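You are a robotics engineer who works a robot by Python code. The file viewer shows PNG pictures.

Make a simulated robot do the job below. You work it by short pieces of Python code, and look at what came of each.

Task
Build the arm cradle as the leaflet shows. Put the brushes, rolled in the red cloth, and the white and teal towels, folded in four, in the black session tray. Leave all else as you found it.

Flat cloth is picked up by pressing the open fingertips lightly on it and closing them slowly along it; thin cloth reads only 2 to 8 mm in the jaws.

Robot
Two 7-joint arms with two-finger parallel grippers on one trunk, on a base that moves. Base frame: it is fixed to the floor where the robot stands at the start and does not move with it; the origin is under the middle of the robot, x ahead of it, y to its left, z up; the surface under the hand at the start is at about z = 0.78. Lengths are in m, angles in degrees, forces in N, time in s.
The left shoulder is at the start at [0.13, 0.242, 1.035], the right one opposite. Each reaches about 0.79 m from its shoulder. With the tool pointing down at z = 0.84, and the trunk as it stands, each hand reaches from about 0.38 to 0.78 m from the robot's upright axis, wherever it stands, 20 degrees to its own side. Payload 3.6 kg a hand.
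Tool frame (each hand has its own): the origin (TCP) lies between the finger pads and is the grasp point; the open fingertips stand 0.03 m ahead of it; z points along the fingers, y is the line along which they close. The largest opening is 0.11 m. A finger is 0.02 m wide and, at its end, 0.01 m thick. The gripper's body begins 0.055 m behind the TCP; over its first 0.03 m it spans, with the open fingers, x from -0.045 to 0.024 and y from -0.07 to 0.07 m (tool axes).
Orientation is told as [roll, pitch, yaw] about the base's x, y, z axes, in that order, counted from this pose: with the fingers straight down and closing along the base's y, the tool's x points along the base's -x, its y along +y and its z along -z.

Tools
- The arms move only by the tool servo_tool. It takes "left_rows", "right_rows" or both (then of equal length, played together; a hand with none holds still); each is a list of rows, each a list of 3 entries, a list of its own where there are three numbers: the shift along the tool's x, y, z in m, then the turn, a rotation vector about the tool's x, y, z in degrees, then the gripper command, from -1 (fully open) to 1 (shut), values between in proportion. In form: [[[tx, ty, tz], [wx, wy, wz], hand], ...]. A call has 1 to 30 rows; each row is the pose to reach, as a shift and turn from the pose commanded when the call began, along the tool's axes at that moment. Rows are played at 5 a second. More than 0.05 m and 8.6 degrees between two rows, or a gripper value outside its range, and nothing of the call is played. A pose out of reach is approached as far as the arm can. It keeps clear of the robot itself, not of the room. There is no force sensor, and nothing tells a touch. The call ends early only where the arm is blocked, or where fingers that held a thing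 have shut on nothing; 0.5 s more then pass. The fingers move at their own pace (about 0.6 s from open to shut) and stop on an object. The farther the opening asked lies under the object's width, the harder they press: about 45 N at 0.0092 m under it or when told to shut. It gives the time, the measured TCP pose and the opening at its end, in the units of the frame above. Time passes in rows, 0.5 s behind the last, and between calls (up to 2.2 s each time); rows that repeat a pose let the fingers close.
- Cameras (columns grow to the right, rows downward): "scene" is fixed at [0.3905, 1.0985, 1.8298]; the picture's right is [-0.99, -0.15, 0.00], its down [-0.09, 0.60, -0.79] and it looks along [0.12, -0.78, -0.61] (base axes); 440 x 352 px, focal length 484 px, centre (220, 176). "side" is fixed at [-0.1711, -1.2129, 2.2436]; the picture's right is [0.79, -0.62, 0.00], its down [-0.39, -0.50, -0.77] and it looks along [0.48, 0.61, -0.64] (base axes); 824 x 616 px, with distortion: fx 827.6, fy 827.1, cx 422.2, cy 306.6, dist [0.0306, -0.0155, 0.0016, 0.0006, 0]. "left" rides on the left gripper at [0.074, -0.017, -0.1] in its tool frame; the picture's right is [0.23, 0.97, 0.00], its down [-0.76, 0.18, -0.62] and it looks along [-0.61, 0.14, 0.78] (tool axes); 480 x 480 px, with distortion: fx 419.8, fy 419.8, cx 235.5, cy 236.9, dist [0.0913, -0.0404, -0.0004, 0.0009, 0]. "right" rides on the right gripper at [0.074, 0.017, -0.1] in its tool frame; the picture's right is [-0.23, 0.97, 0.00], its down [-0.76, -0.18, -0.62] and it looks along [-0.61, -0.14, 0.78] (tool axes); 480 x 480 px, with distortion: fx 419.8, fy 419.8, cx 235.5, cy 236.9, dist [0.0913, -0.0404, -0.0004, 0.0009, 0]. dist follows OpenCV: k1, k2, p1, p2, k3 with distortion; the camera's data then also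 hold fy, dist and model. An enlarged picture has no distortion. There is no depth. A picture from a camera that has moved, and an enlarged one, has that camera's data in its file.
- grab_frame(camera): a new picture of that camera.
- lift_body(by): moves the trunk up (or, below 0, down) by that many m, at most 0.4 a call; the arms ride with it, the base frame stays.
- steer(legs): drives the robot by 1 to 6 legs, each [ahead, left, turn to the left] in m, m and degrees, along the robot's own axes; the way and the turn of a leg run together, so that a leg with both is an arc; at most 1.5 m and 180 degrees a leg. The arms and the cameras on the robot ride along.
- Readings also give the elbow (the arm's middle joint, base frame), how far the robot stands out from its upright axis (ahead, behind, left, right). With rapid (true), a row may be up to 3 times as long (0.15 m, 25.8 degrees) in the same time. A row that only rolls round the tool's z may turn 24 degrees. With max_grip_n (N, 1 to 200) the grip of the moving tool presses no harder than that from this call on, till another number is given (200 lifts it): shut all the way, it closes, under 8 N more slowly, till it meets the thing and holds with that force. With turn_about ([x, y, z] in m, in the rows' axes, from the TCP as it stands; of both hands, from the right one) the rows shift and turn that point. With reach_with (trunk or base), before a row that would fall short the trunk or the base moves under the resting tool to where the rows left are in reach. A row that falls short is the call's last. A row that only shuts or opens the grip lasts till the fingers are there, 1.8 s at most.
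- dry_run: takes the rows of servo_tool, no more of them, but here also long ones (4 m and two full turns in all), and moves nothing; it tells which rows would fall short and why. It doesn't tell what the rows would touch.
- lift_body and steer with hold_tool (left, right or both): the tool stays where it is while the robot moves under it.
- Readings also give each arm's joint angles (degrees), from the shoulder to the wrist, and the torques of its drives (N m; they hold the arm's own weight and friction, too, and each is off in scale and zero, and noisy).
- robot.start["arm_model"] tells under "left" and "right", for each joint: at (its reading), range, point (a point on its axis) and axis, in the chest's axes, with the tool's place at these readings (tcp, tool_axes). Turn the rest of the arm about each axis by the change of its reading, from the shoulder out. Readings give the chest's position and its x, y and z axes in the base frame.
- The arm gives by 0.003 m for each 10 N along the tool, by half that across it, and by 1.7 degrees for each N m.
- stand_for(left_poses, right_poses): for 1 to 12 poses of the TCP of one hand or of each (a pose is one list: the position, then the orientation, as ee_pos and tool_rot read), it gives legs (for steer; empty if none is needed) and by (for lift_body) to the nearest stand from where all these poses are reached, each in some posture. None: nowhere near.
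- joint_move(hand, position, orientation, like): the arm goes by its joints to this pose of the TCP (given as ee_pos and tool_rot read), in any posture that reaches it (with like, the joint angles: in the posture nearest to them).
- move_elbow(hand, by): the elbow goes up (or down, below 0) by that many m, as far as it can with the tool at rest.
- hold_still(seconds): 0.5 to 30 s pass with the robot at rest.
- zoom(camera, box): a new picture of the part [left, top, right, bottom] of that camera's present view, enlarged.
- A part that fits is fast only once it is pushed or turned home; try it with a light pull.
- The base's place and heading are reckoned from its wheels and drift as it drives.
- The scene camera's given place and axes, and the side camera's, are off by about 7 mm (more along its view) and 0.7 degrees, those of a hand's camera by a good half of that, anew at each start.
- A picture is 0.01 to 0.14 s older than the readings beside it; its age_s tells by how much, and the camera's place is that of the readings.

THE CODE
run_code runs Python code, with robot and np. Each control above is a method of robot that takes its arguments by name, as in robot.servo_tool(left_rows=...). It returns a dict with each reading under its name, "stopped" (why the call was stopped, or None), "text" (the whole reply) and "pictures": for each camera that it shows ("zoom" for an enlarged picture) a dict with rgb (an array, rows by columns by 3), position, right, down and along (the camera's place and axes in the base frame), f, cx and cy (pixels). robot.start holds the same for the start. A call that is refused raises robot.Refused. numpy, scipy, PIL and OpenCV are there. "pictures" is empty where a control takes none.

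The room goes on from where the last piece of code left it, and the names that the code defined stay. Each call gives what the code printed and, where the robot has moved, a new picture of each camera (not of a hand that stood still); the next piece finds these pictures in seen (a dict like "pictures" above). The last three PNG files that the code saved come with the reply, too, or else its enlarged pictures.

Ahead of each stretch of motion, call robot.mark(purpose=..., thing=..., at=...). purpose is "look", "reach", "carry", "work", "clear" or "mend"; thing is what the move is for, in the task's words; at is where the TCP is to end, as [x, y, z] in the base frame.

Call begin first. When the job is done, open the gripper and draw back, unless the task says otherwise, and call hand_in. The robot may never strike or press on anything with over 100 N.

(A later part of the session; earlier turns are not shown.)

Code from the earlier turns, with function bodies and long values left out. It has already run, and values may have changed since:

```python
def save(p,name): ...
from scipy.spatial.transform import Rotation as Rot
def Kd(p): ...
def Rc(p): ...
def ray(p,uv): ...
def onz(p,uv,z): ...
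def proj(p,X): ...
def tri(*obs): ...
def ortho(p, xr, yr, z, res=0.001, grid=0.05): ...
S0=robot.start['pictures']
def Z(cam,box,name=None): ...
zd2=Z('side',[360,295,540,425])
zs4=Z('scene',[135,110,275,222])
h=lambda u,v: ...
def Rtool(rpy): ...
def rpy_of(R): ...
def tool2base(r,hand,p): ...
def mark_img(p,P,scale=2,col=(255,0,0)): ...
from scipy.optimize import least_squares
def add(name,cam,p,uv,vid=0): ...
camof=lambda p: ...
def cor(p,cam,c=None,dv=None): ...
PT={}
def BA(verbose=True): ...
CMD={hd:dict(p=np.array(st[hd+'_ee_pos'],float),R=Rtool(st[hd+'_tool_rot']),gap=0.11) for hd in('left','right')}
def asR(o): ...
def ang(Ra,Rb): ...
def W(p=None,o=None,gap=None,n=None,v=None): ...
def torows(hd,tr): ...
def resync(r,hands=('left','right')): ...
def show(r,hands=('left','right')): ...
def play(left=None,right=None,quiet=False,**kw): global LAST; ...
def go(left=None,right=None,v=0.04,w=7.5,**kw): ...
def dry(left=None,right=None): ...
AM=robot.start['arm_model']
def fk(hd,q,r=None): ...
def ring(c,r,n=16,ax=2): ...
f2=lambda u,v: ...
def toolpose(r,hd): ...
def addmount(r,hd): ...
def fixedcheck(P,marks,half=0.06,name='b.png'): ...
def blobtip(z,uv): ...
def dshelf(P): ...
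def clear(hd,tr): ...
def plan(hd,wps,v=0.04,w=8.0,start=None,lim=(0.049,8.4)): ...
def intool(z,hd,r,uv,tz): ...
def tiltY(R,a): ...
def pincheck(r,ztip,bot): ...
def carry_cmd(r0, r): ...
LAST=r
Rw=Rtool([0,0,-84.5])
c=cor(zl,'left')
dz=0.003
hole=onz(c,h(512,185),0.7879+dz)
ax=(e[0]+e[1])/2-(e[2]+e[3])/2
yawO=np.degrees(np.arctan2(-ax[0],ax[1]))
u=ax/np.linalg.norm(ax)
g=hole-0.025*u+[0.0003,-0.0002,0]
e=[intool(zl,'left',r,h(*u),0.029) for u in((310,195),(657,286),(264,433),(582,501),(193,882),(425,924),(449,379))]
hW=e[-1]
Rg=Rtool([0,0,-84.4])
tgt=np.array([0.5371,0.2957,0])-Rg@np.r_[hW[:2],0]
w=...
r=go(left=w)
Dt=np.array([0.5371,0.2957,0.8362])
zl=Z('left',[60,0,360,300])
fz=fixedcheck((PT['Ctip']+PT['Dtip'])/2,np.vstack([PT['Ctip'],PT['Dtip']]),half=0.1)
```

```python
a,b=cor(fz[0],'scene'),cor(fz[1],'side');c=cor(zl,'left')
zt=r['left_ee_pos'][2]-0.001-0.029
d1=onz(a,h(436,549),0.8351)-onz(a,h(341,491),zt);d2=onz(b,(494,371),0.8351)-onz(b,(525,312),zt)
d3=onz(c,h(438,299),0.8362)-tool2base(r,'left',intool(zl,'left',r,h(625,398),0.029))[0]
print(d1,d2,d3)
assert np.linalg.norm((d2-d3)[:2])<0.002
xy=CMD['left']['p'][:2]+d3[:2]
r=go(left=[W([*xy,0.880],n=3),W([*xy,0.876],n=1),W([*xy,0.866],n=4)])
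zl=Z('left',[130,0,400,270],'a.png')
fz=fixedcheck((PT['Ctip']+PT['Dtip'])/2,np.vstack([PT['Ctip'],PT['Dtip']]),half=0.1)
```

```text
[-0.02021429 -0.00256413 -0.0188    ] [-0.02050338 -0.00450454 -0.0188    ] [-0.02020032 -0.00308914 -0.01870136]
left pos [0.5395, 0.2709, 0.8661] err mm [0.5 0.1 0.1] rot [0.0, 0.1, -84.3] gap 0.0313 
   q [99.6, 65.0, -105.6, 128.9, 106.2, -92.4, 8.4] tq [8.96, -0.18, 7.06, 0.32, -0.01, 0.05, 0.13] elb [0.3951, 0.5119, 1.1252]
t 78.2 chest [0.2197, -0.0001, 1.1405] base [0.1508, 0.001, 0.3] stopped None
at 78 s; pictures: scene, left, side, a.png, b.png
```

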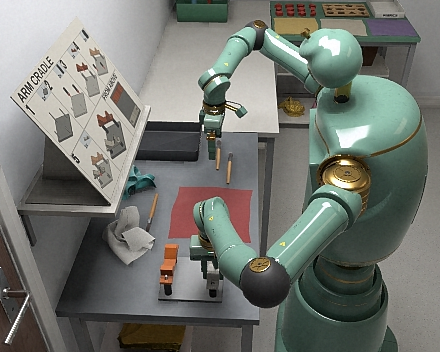

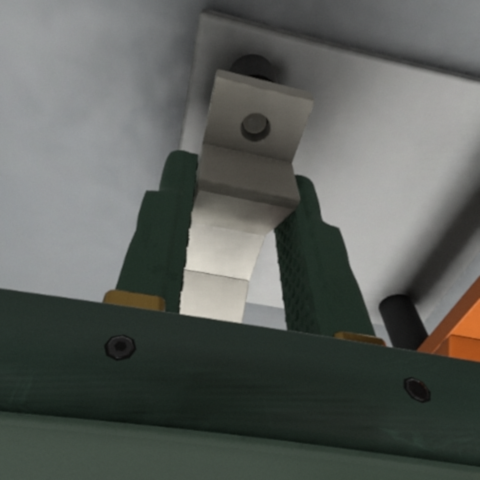

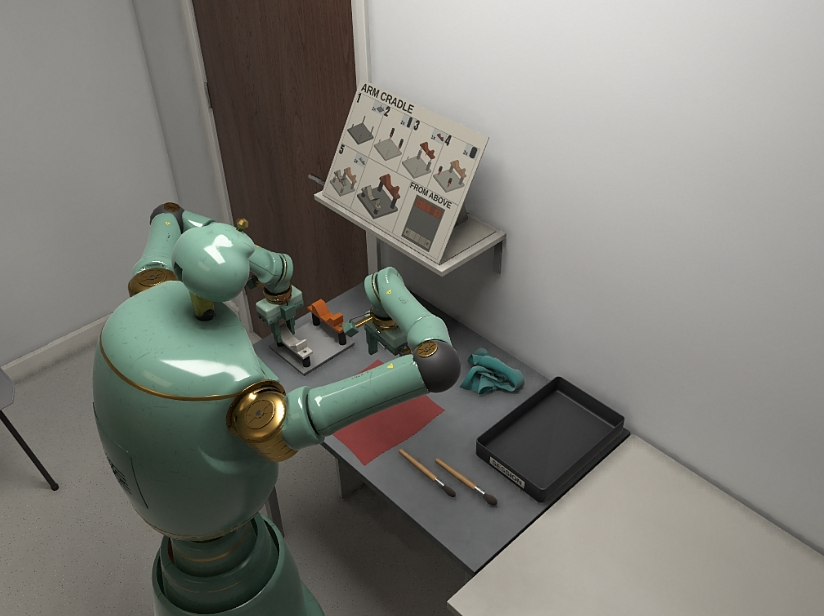

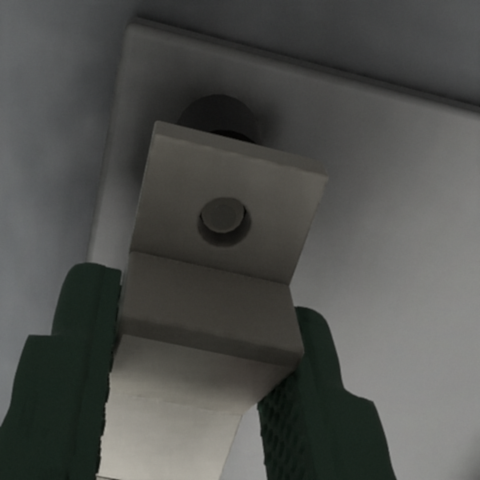

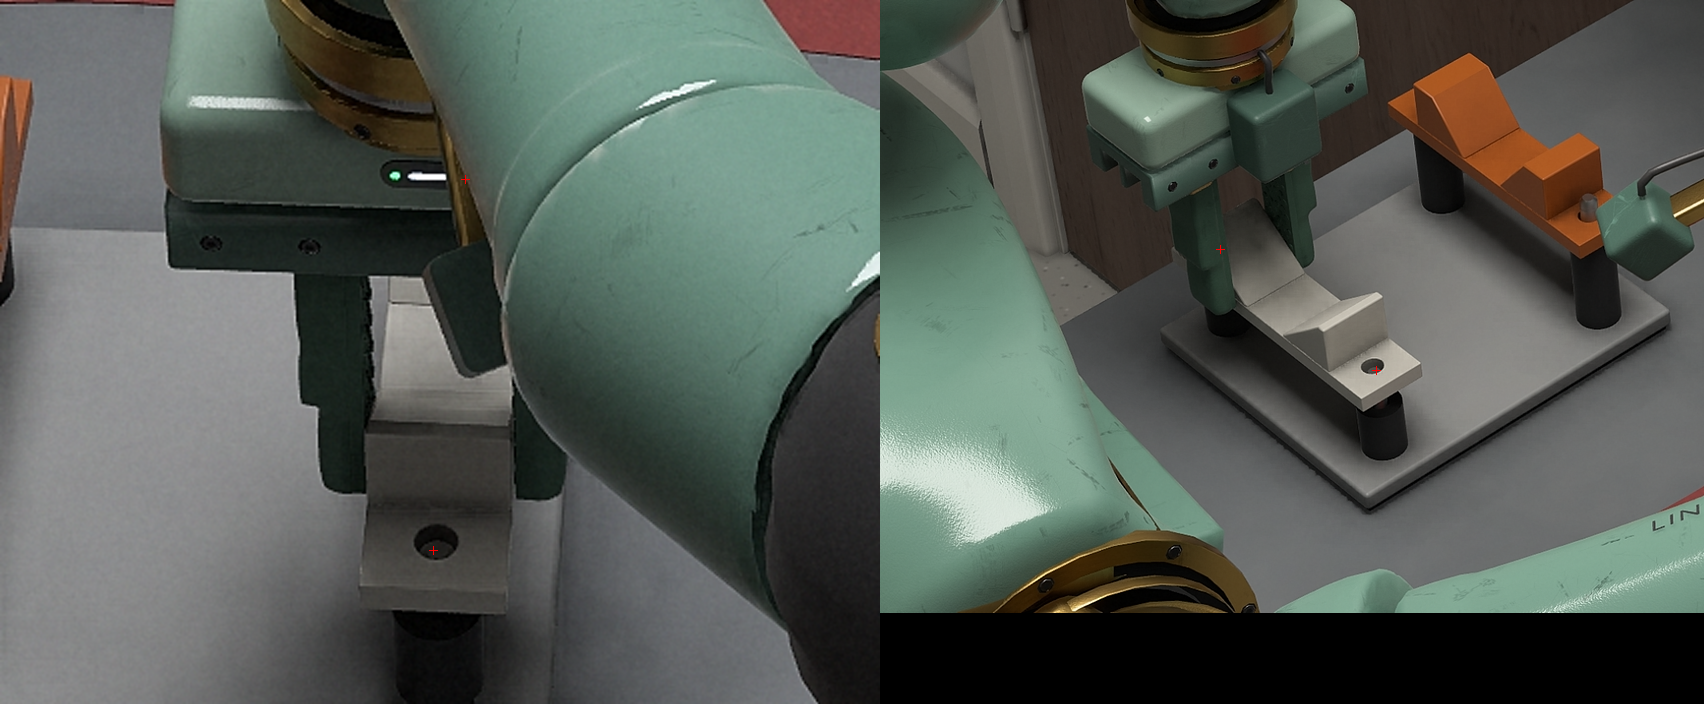

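```python
robot.mark(purpose='work',thing='white saddle: press home',at=[*xy,0.853])
r=go(left=[W([*xy,0.855],n=2),W([*xy,0.846],n=3)])
assert r['left_ee_pos'][2]<0.856
robot.mark(purpose='clear',thing='white saddle',at=[*xy,0.91])
r=go(left=[W([*xy,0.851],n=1),W([*xy,0.852],gap=0.05,n=1),W([*xy,0.853],n=1),W([*xy,0.88],n=1),W([*xy,0.91],n=1)])
fz=fixedcheck((PT['Ctip']+PT['Btip'])/2,np.vstack([PT[k] for k in('Atip','Btip','Ctip','Dtip')]),half=0.12)
```

```text
left pos [0.5392, 0.2709, 0.8532] err mm [0.2 0.1 7.2] rot [0.3, 0.3, -84.3] gap 0.0313 
   q [97.4, 64.4, -105.9, 128.0, 103.2, -90.8, 8.1] tq [3.85, -0.23, 1.99, -0.17, 0.22, 0.53, 0.14] elb [0.397, 0.511, 1.119]
t 79.5 chest [0.218, -0.0006, 1.1411] base [0.1508, 0.001, 0.3] stopped None
left pos [0.5397, 0.2713, 0.9099] err mm [ 0.7  0.5 -0.1] rot [-0.1, 0.1, -84.4] gap 0.0505 
   q [105.6, 66.1, -103.1, 130.6, 115.8, -98.7, 10.3] tq [8.75, -1.18, 6.66, -0.53, 0.09, -0.04, 0.13] elb [0.3911, 0.5151, 1.143]
t 81.1 chest [0.2197, 0.0001, 1.1409] base [0.1508, 0.001, 0.3] stopped None
at 81 s; pictures: scene, left, side, b.png
```

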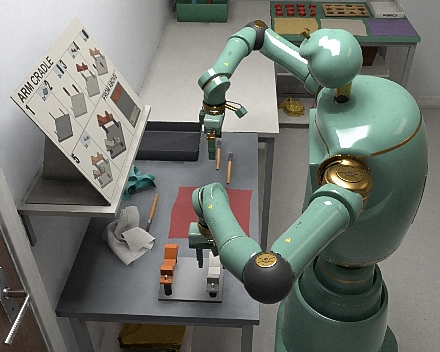

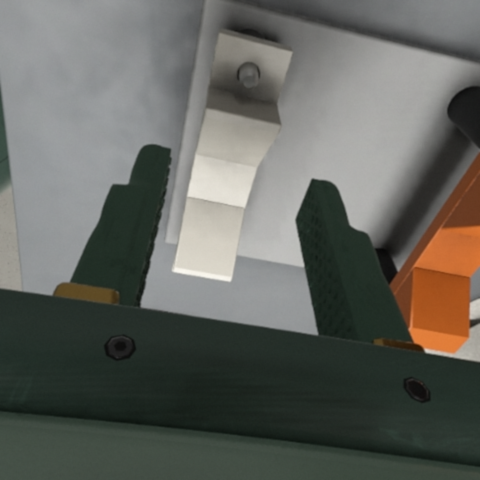

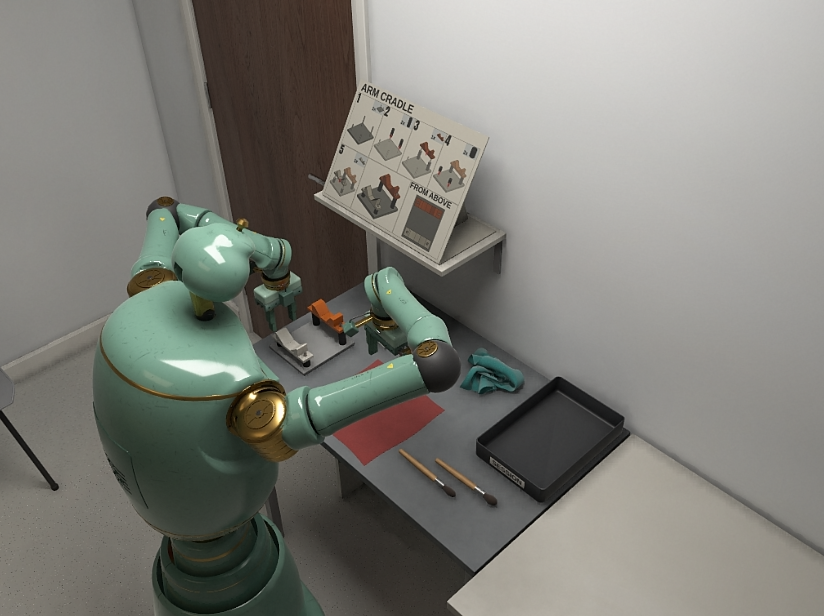

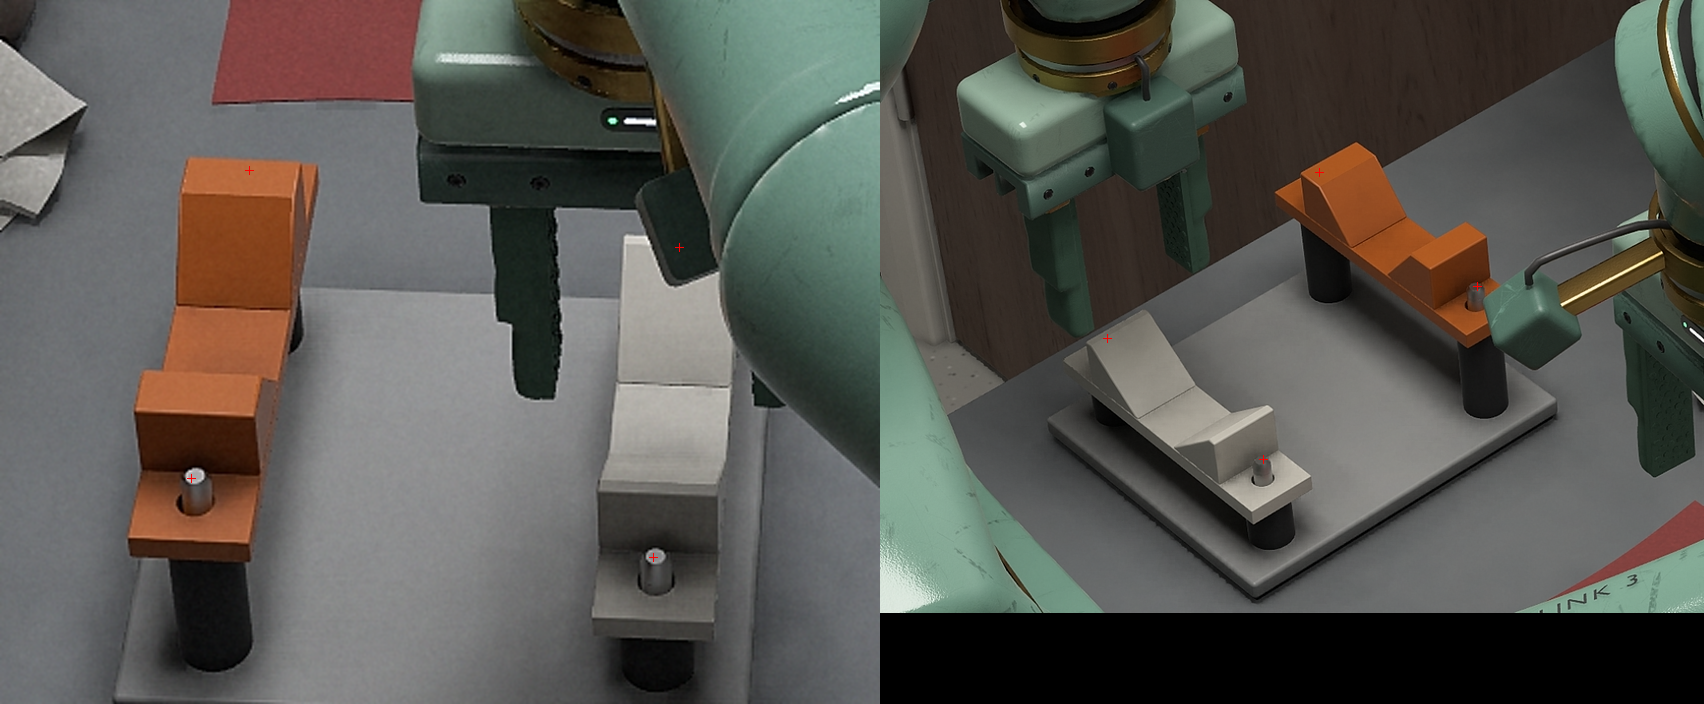

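```python
from scipy import ndimage as ndi
sd0=cor(S0['side'],'side')
zb=Z('side',[380,410,520,520]);save(zb,'b.png');print(zb['rgb'].shape)
zr=Z('scene',[140,175,265,250])
save(np.hstack([ortho(cor(zs4,'scene'),(0.42,0.86),(-0.48,0.14),0.781,0.0008),ortho(sd0,(0.42,0.86),(-0.48,0.14),0.781,0.0008)]),'a.png')
def ik(hd,p,R,q0,r=None,wq=0.02):
    lo,hi=np.array(AM[hd]['range']).T;q0=np.array(q0,float)
    def f(q):
        t,Rt,_=fk(hd,q,r);U,_,Vt=np.linalg.svd(Rt)
        return np.r_[(t-p)*1000,np.degrees(Rot.from_matrix(R.T@U@Vt).as_rotvec())*3,(q-q0)*wq]
    s=least_squares(f,np.clip(q0,lo+1,hi-1),bounds=(lo,hi));return s.x,np.linalg.norm(s.fun[:6])
q0=np.array(LAST['right_joint angles']);qf=q0.copy();qf[4]+=180;qf[5]*=-1;qf[6]+=180
print(fk('right',qf)[:2])
qf[6]-=95
q1,e=ik('right',np.array([0.571,-0.275,0.90]),Rtool([0,0,94.5]),qf);print(q1.round(1),e)
for s in np.linspace(0,1,9):
    t,Rt,pp=fk('right',q0+(q1-q0)*s);print(t.round(3),Rt[:,2].round(2),pp[3].round(2),clear('right',[(t,Rt,0)]),dshelf(t+0.03*Rt[:,2]).round(3))
```

```text
(613, 824, 3)
(array([ 0.75180251, -0.13896023,  1.09830298]), array([[-0.25305485, -0.47567399,  0.84246156],
       [-0.95005259,  0.28651524, -0.12356723],
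       [-0.18262922, -0.83163883, -0.52432972]]))
[ 117.6   60.6 -119.3  123.2  114.1  -87.1   -8.4] 0.007217827775074548
[ 0.592 -0.116  1.008] [ 0. -0. -1.] [ 0.5  -0.39  1.24] [0.134] [0.233]
[ 0.555 -0.066  1.014] [-0.21  0.38 -0.9 ] [ 0.49 -0.4   1.23] [0.13] [0.259]
[ 0.549 -0.021  1.05 ] [-0.25  0.72 -0.64] [ 0.48 -0.42  1.22] [0.117] [0.241]
[ 0.586 -0.002  1.091] [-0.06  0.93 -0.36] [ 0.47 -0.44  1.21] [0.114] [0.183]
[ 0.651 -0.023  1.102] [ 0.29  0.93 -0.22] [ 0.46 -0.45  1.2 ] [0.072] [0.108]
[ 0.705 -0.081  1.069] [ 0.6   0.73 -0.33] [ 0.45 -0.46  1.2 ] [0.111] [0.078]
[ 0.712 -0.156  1.002] [ 0.66  0.44 -0.61] [ 0.44 -0.48  1.19] [0.102] [0.156]
[ 0.661 -0.225  0.935] [ 0.43  0.17 -0.89] [ 0.43 -0.49  1.18] [0.167] [0.273]
[ 0.571 -0.275  0.9  ] [ 0.  0. -1.] [ 0.41 -0.5   1.17] [0.229] [0.377]
at 81 s; pictures: b.png, a.png
```

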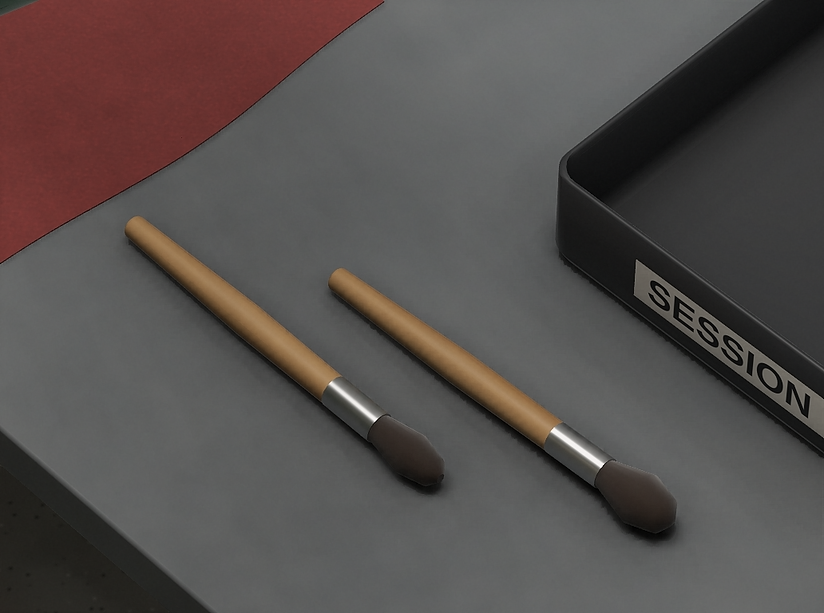

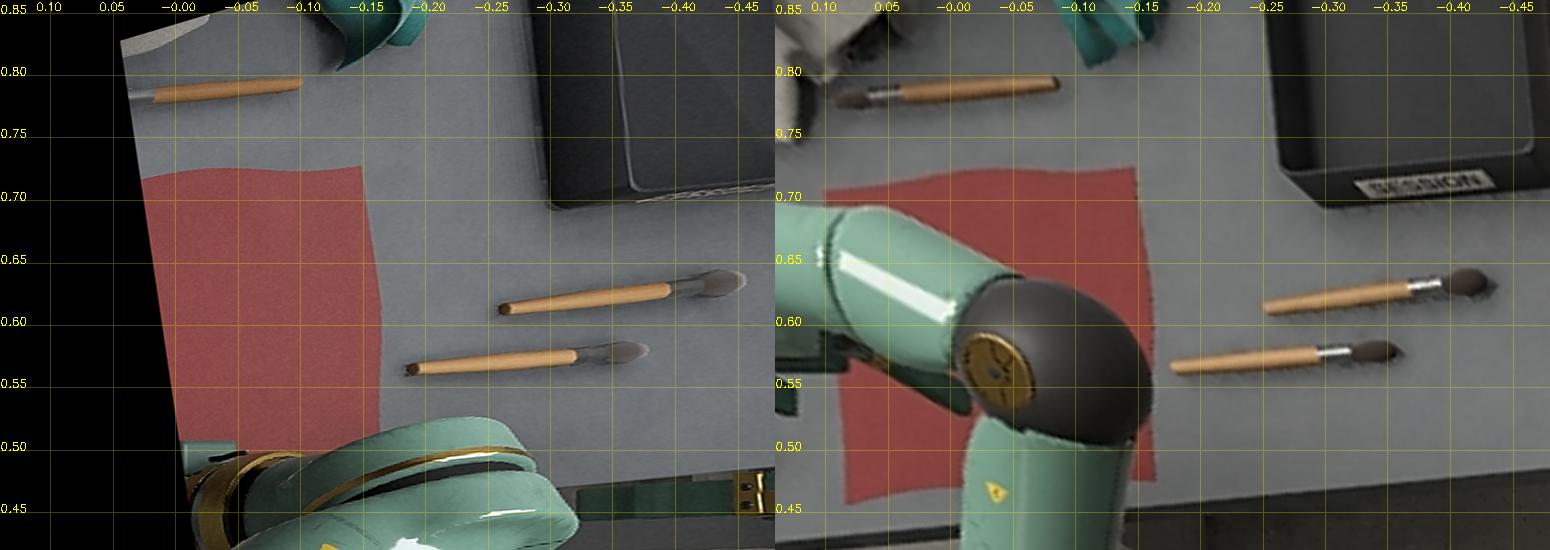

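```python
b=cor(zb,'side')
B1=np.array([onz(b,(132,228),0.7855),onz(b,(442,478),0.7885)]);B2=np.array([onz(b,(335,279),0.7855),onz(b,(675,523),0.7895)])
b=cor(zd2,'side');B3=np.array([onz(b,(412,414),0.7855),onz(b,(191,259),0.788)])
for B in(B1,B2,B3): d=B[1]-B[0];print(B.round(4).tolist(),np.linalg.norm(d).round(4),B.mean(0).round(4),np.degrees(np.arctan(-d[0]/d[1])).round(1))
for tp in([0.571,-0.275,0.90],[0.56,-0.275,0.88],[0.53,-0.28,0.90]):
    q1,e=ik('right',np.array(tp),Rtool([0,0,94.5]),q1);m=[]
    for s in np.linspace(0,1,41):
        t,Rt,pp=fk('right',q0+(q1-q0)*s);P=t+np.array([[x,y,z] for x in(-.01,.01) for y in(-.07,.07) for z in(.03,-.02)])@Rt.T
        m.append(min(dshelf(P).min(),clear('right',[(t,Rt,0)])[0]))
    print(tp,q1.round(0),min(m))
```

```text
[[0.5626, -0.1848, 0.7855], [0.578, -0.3629, 0.7885]] 0.1787 [ 0.5703 -0.2738  0.787 ] 5.0
[[0.6102, -0.258, 0.7855], [0.6332, -0.4359, 0.7895]] 0.1794 [ 0.6217 -0.3469  0.7875] 7.4
[[0.7923, -0.0898, 0.7855], [0.7734, 0.0835, 0.788]] 0.1744 [ 0.7828 -0.0032  0.7867] 6.2
[0.571, -0.275, 0.9] [ 118.   61. -119.  123.  114.  -87.   -8.] 0.04621804950671926
[0.56, -0.275, 0.88] [ 115.   61. -120.  125.  110.  -85.   -7.] 0.06581510758115829
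[0.53, -0.28, 0.9] [ 119.   66. -121.  132.  112.  -89.   -4.] 0.07187250488228286
at 81 s; pictures: none, as the robot has not moved
```

```python
tp=[0.566,-0.274,0.88]
q1,e=ik('right',np.array(tp),Rtool([0,0,95]),q1)
robot.mark(purpose='reach',thing='first brush',at=[0.570,-0.274,0.807])
r=robot.joint_move(hand='right',position=tp,orientation=[0,0,95],like=q1.round(1).tolist());LAST=r
CMD['right'].update(p=np.array(tp),R=Rtool([0,0,95]));show(r)
zr=Z('right',[0,0,480,480]);save(mark_img(cor(zr,'right'),np.vstack([B1,B2,PT['b1e'],PT['b2e'],PT['Rfr']])),'a.png')
FT=lambda g:np.array([[sx*.0095,sy*(g/2),.03] for sy in(-1,1) for sx in (1,-1)])
fz=fixedcheck(np.array(tp),tool2base(r,'right',FT(0.11)),half=0.11)
```

```text
left pos [0.5393, 0.2711, 0.9098] err mm [ 0.3  0.3 -0.2] rot [-0.2, 0.2, -84.4] gap 0.0505 
   q [107.1, 65.9, -105.2, 130.5, 115.5, -97.6, 9.9] tq [9.5, -0.84, 7.16, -0.17, 0.06, -0.03, 0.13] elb [0.3911, 0.5149, 1.1469]
right pos [0.5663, -0.2741, 0.8794] err mm [ 0.3 -0.1 -0.6] rot [-0.2, -0.2, 95.2] gap 0.1099 
   q [112.3, 61.2, -117.3, 123.6, 109.7, -85.8, -8.3] tq [10.28, -1.33, 7.48, -0.73, -0.15, -0.14, 0.13] elb [0.411, -0.503, 1.1589]
t 85.6 chest [0.2192, -0.0001, 1.1415] base [0.1508, 0.001, 0.3] stopped None
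at 86 s; pictures: scene, right, side, a.png, b.png
```

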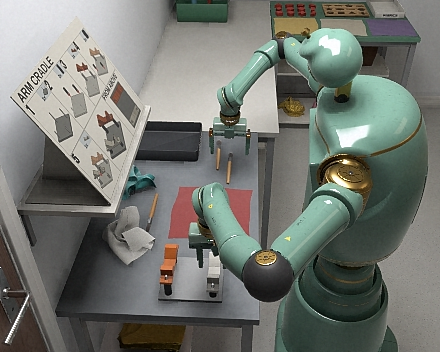

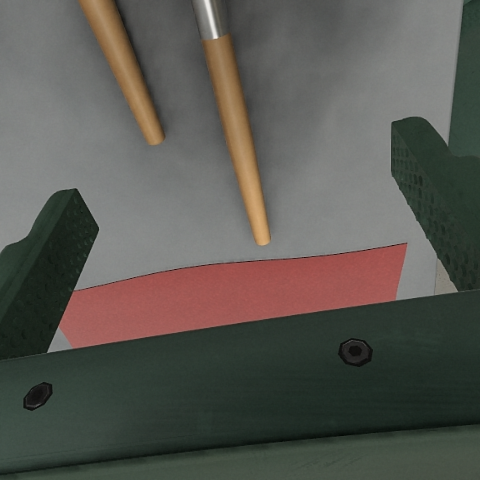

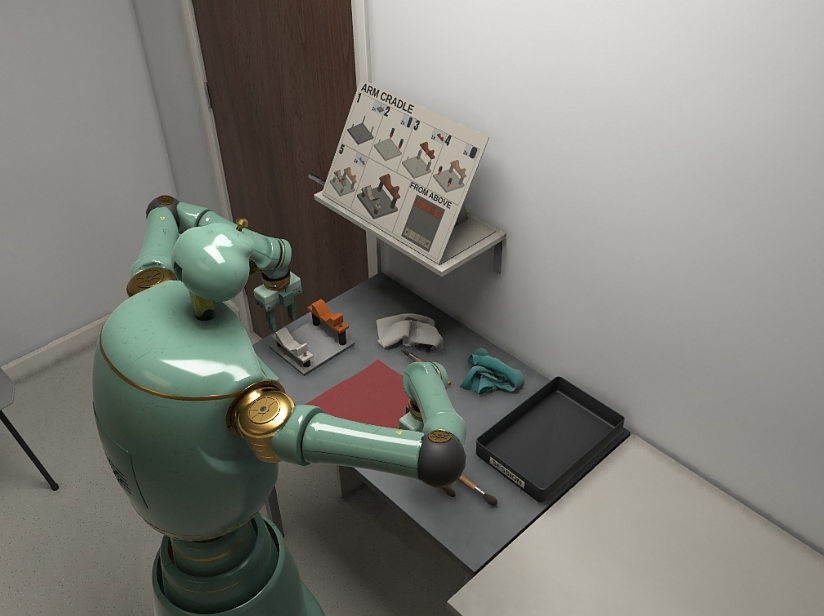

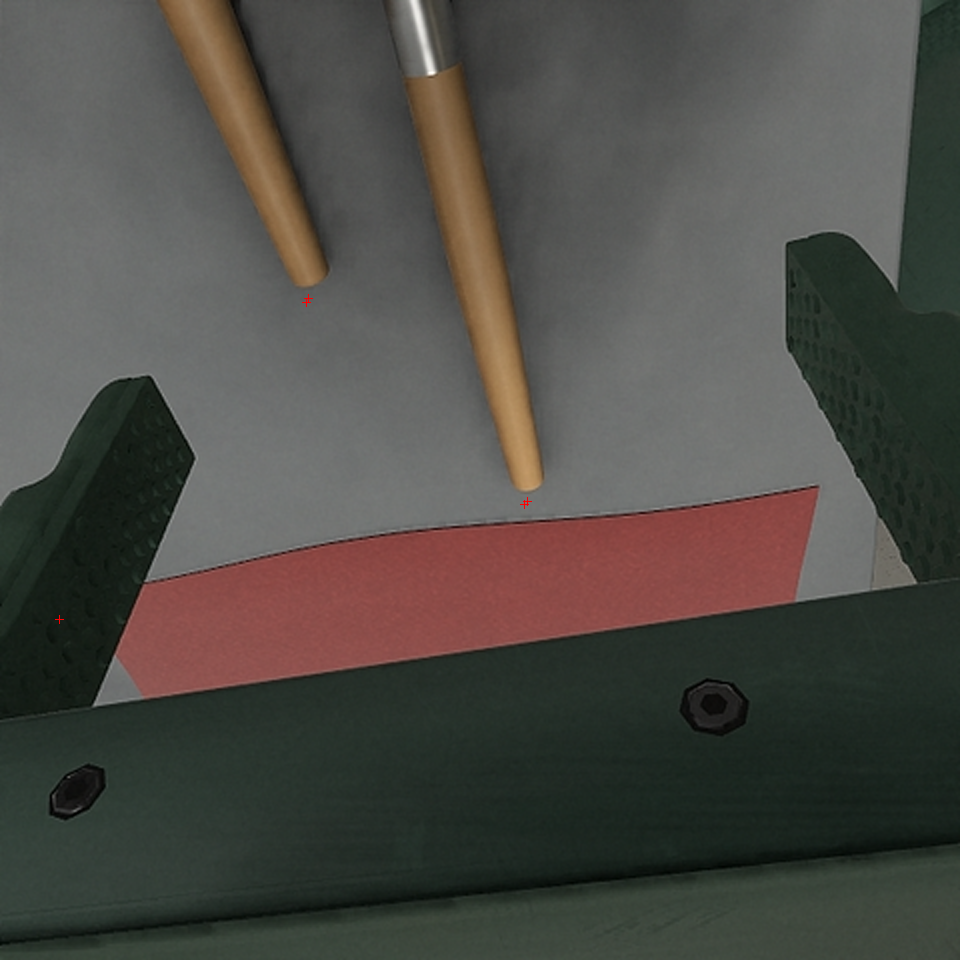

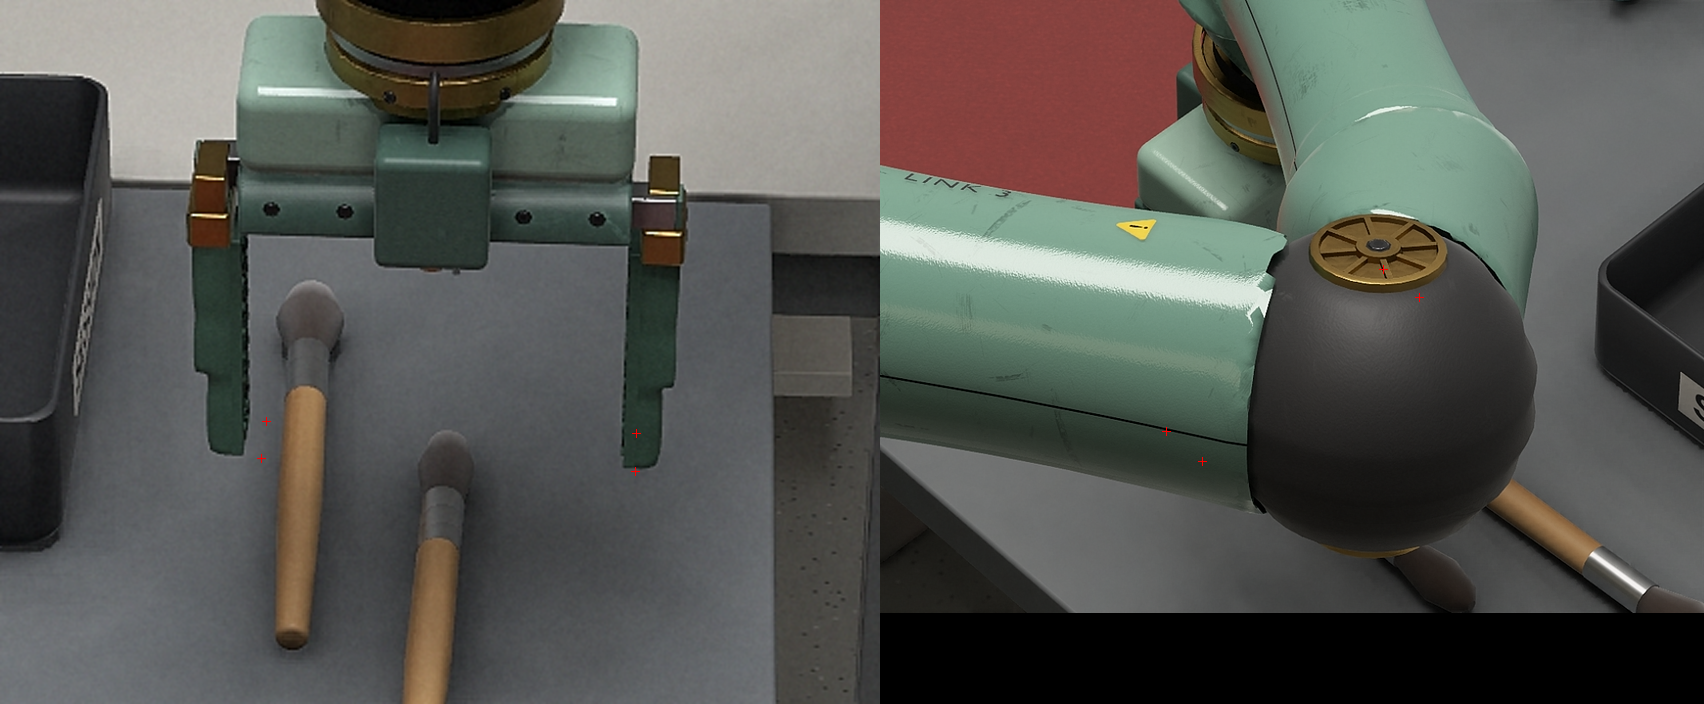

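```python
a=cor(fz[0],'scene');T=toolpose(r,'right')
zq=zr
zsd=Z('side',[285,345,455,472]);save(zsd,'c.png')
fer1=tri((cor(zb,'side'),(331,390)),(a,h(438,548)));fer2=tri((cor(zb,'side'),(551,436)),(a,h(306,396)));print(fer1,fer2)
def f(dv):
    c=cor(zq,'right',dv=dv)
    e=[proj(c,PT['b1e'])[0]-h(527,483),proj(c,PT['b2e'])[0]-h(309,277),proj(c,fer1[0])[0]-h(434,58)]
    P=tool2base(r,'right',[[-.0095,-.055,.03],[-.0095,.055,.03]])+dv
    uv=proj(a,P);uv=uv[np.argsort(uv[:,0])]
    e+=[uv[0]-h(243,455),uv[1]-h(623,468)]
    return np.ravel(e)
s=least_squares(f,np.zeros(3),x_scale=1e-3);print(s.x.round(4),s.fun.round(1))
print('near right corner',onz(cor(zq,'right',dv=s.x),h(819,486),0.7815))
```

```text
(array([ 0.57234042, -0.30312045,  0.78944469]), [0.001, 0.001]) (array([ 0.62429994, -0.3754684 ,  0.79090262]), [0.0012, 0.0012])
[0.0024 0.005  0.0038] [ 1.5 -0.6  1.9 -0.5  0.7  0.1  3.6  0.6  1.1  0.5]
near right corner [ 0.47715929 -0.16744545  0.7815    ]
at 86 s; pictures: c.png
```

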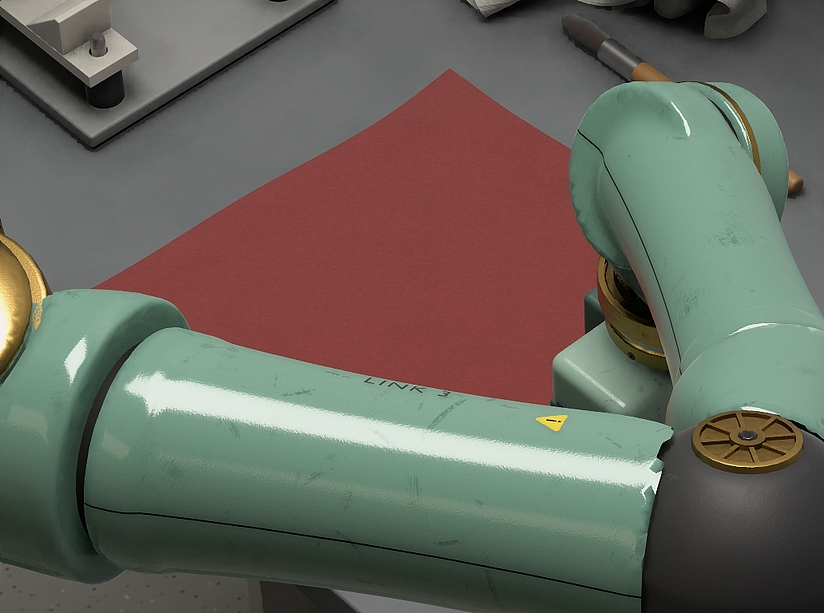

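```python
OFF={'right':np.array([0.0024,0.005,0.0038]),'left':np.array([-0.001,0.001,-0.0015])}
TZ=0.7805
def RP(p): return np.array(p,float)-OFF['right']
def LP(p): return np.array(p,float)-OFF['left']
th=np.radians(4.5);CU=np.array([np.cos(th),np.sin(th),0]);CV=np.array([-np.sin(th),np.cos(th),0]);CO=np.array([0.469,-0.0435,TZ])
def CP(u,v,z): return CO+u*CU+v*CV+[0,0,z]
g1=np.array([0.5705,-0.2765,TZ+0.033])
r=go(right=[W(RP(g1+[0,0,0.04]),gap=0.04,n=2),W(RP(g1+[0,0,0.012]),gap=0.032,n=2),W(RP(g1),n=1),W(gap=0.0,n=1),W(n=2)],max_grip_n=15)
assert 0.008<r['right_finger_gap']<0.016
robot.mark(purpose='carry',thing='first brush onto the red cloth',at=RP(CP(0.064,0,0.035)).tolist())
r=go(right=[W(RP(g1+[0,0.003,0.02]),n=1),W(RP(g1+[-0.005,0.035,0.04]),n=1),W(RP(CP(0.066,-0.03,0.072)),[0,0,94]),W(RP(CP(0.064,-0.003,0.055)),n=2),W(RP(CP(0.064,-0.003,0.0355)),n=3)])
zr=Z('right',[0,0,480,480],'a.png')
fz=fixedcheck(CP(0.064,0,0.02),tool2base(r,'right',FT(0.012))+OFF['right'],half=0.14)
```

```text
right pos [0.5679, -0.2816, 0.8098] err mm [-0.2 -0.1  0.1] rot [0.2, -0.1, 95.2] gap 0.0238 
   q [101.3, 59.2, -118.0, 117.9, 98.4, -77.6, -11.8] tq [9.92, 0.04, 7.13, -0.58, -0.22, -0.12, 0.09] elb [0.42, -0.4969, 1.125]
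t 92.5 chest [0.2189, 0.0, 1.1416] base [0.1508, 0.001, 0.3] stopped None
Traceback (most recent call last):
  File "code51", line 10, in <module>
    assert 0.008<r['right_finger_gap']<0.016
           ^^^^^^^^^^^^^^^^^^^^^^^^^^^^^^^^^
AssertionError
at 93 s; pictures: scene, right, side
```

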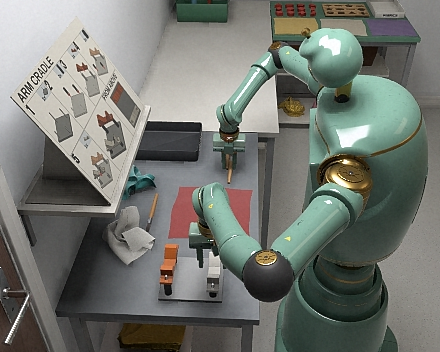

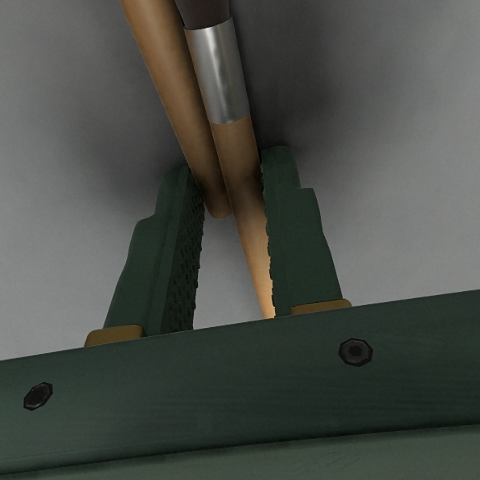

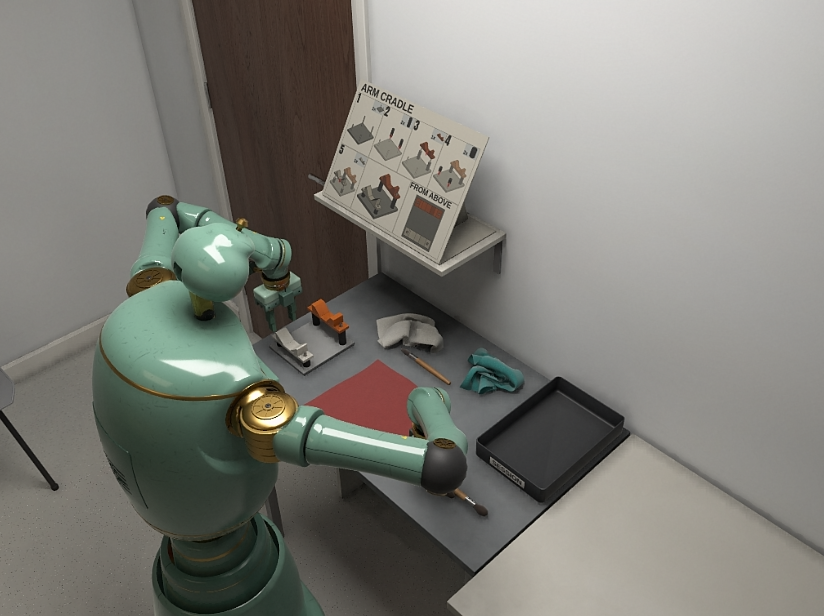

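```python
r=LAST
zr=Z('right',[0,0,480,480]);c=cor(zr,'right',dv=OFF['right']);save(ortho(c,(0.52,0.64),(-0.40,-0.17),0.7875,0.0003,0.02),'a.png')
fz=fixedcheck(np.array([0.58,-0.31,0.79]),tool2base(r,'right',FT(0.024))+OFF['right'],half=0.14)
```

```text
at 95 s; pictures: a.png, b.png
```

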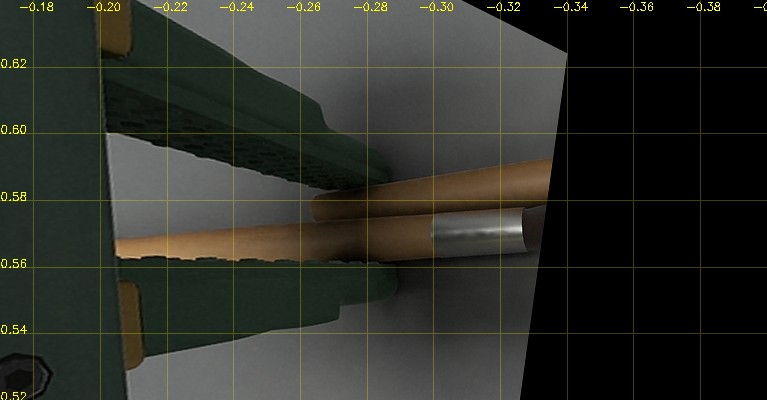

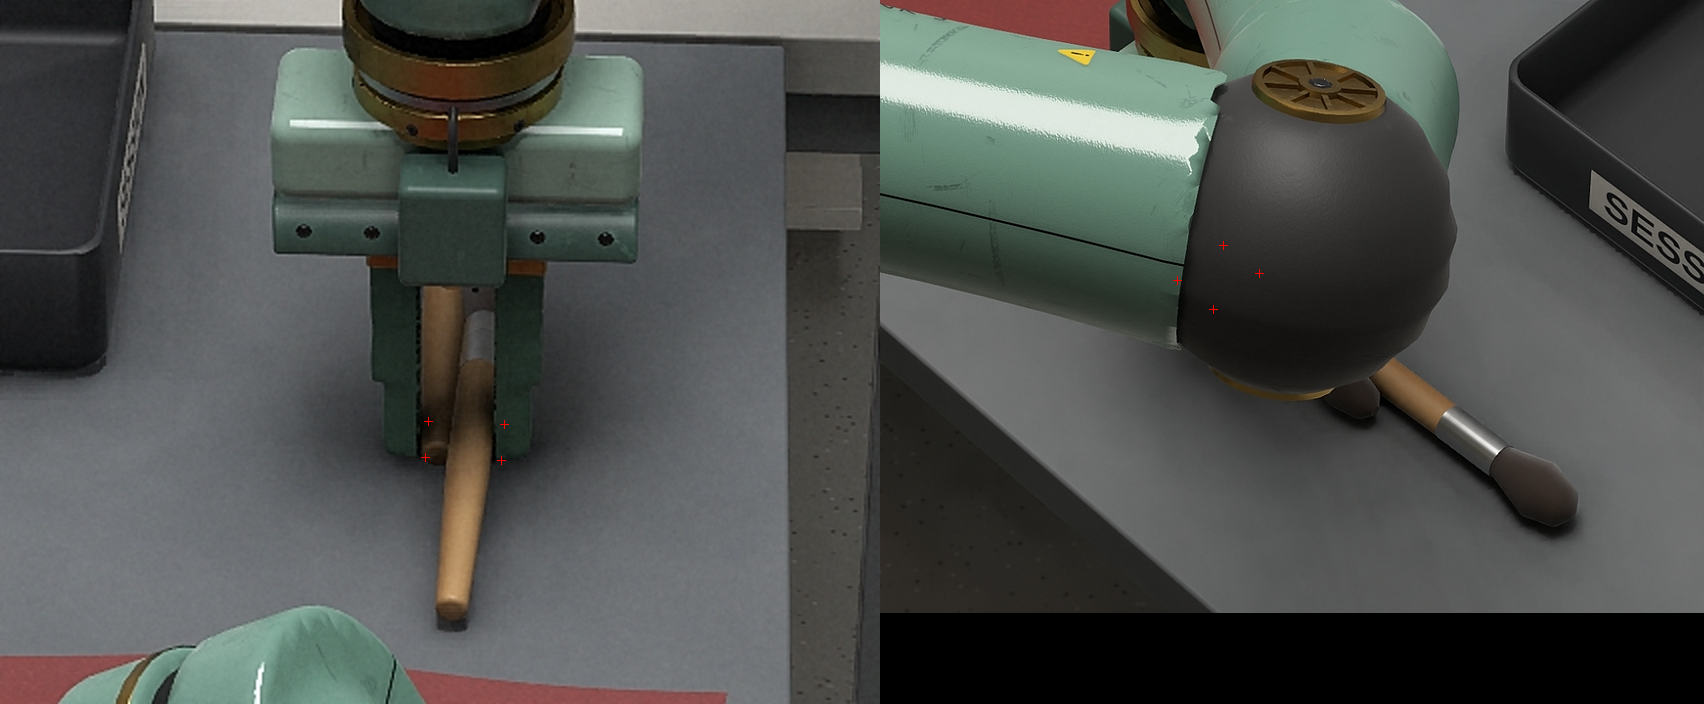

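```python
robot.mark(purpose='mend',thing='first brush: grip it alone',at=RP([0.5665,-0.245,TZ+0.0325]).tolist())
g1=np.array([0.5665,-0.245,TZ+0.0325])
r=go(right=[W(gap=0.034,n=1),W(RP(g1+[0.002,-0.015,0.001]),n=2),W(RP(g1),n=2),W(gap=0.0,n=1),W(n=1)],max_grip_n=25)
zr=Z('right',[0,0,480,480]);c=cor(zr,'right',dv=OFF['right']);save(ortho(c,(0.52,0.64),(-0.40,-0.17),0.7875,0.0003,0.02),'a.png')
```

```text
right pos [0.5646, -0.2505, 0.8086] err mm [ 0.5 -0.5 -0.6] rot [0.3, 0.0, 95.1] gap 0.013 
   q [100.6, 54.4, -117.5, 119.0, 97.7, -78.1, -5.4] tq [10.57, 0.65, 7.0, 0.01, -0.31, -0.02, 0.12] elb [0.4412, -0.4809, 1.123]
t 98.0 chest [0.219, 0.0, 1.1416] base [0.1508, 0.001, 0.3] stopped None
at 98 s; pictures: scene, right, side, a.png
```

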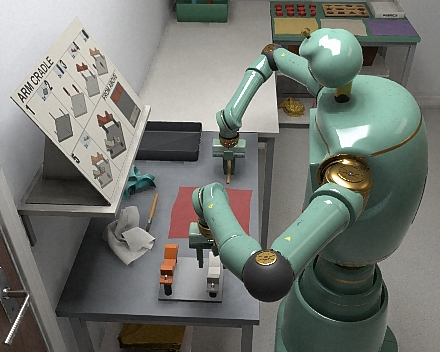

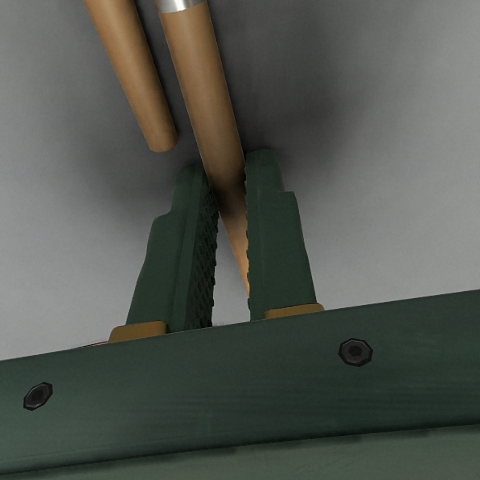

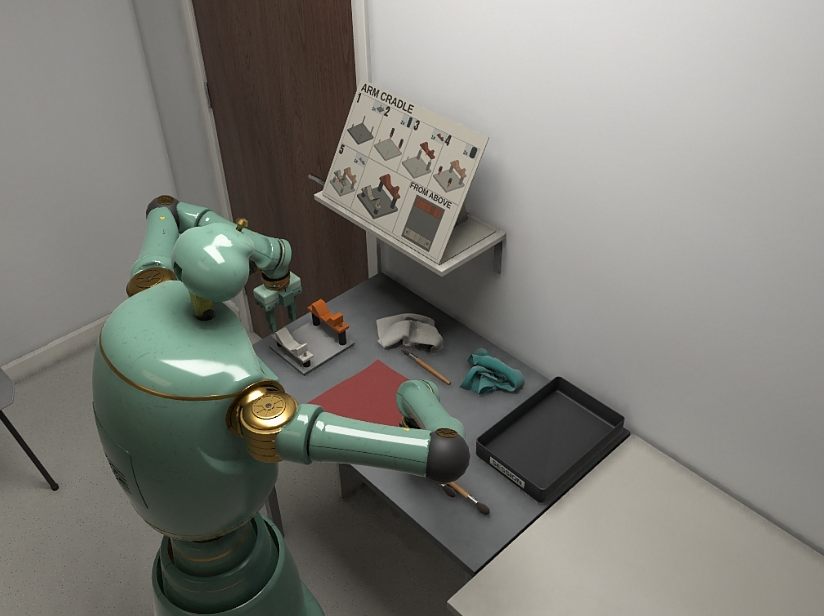

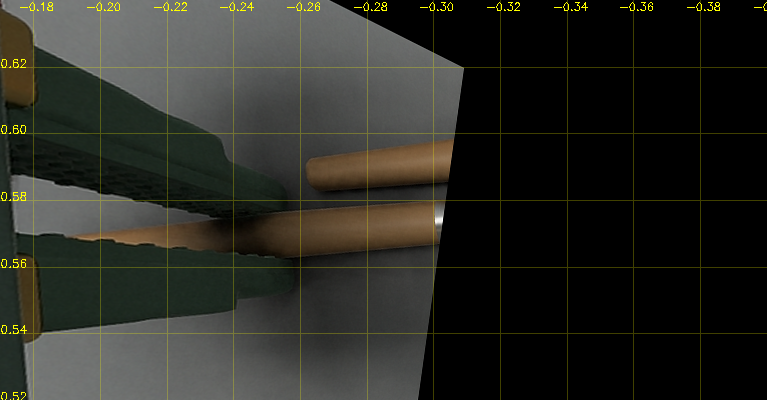

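```python
robot.mark(purpose='carry',thing='first brush onto the red cloth',at=RP(CP(0.064,0.028,0.035)).tolist())
r=go(right=[W(RP(g1+[0,0.003,0.02]),n=1),W(RP(g1+[-0.005,0.035,0.04]),n=1),W(RP(CP(0.066,0.0,0.072)),[0,0,94.3]),W(RP(CP(0.064,0.028,0.055)),n=2),W(RP(CP(0.064,0.028,0.0355)),n=3)])
zr=Z('right',[0,0,480,480],'a.png')
fz=fixedcheck(CP(0.064,0,0.02),tool2base(r,'right',FT(0.012))+OFF['right'],half=0.14)
```

```text
right pos [0.528, -0.0151, 0.8112] err mm [-0.2  0.5 -1. ] rot [0.1, 0.0, 94.1] gap 0.013 
   q [99.9, 11.7, -114.9, 110.1, 102.2, -79.1, 29.1] tq [12.87, 0.91, 7.83, -0.16, -0.14, -0.08, 0.1] elb [0.549, -0.279, 1.1189]
t 100.9 chest [0.2192, 0.0001, 1.1413] base [0.1508, 0.001, 0.3] stopped None
at 101 s; pictures: scene, right, side, a.png, b.png
```

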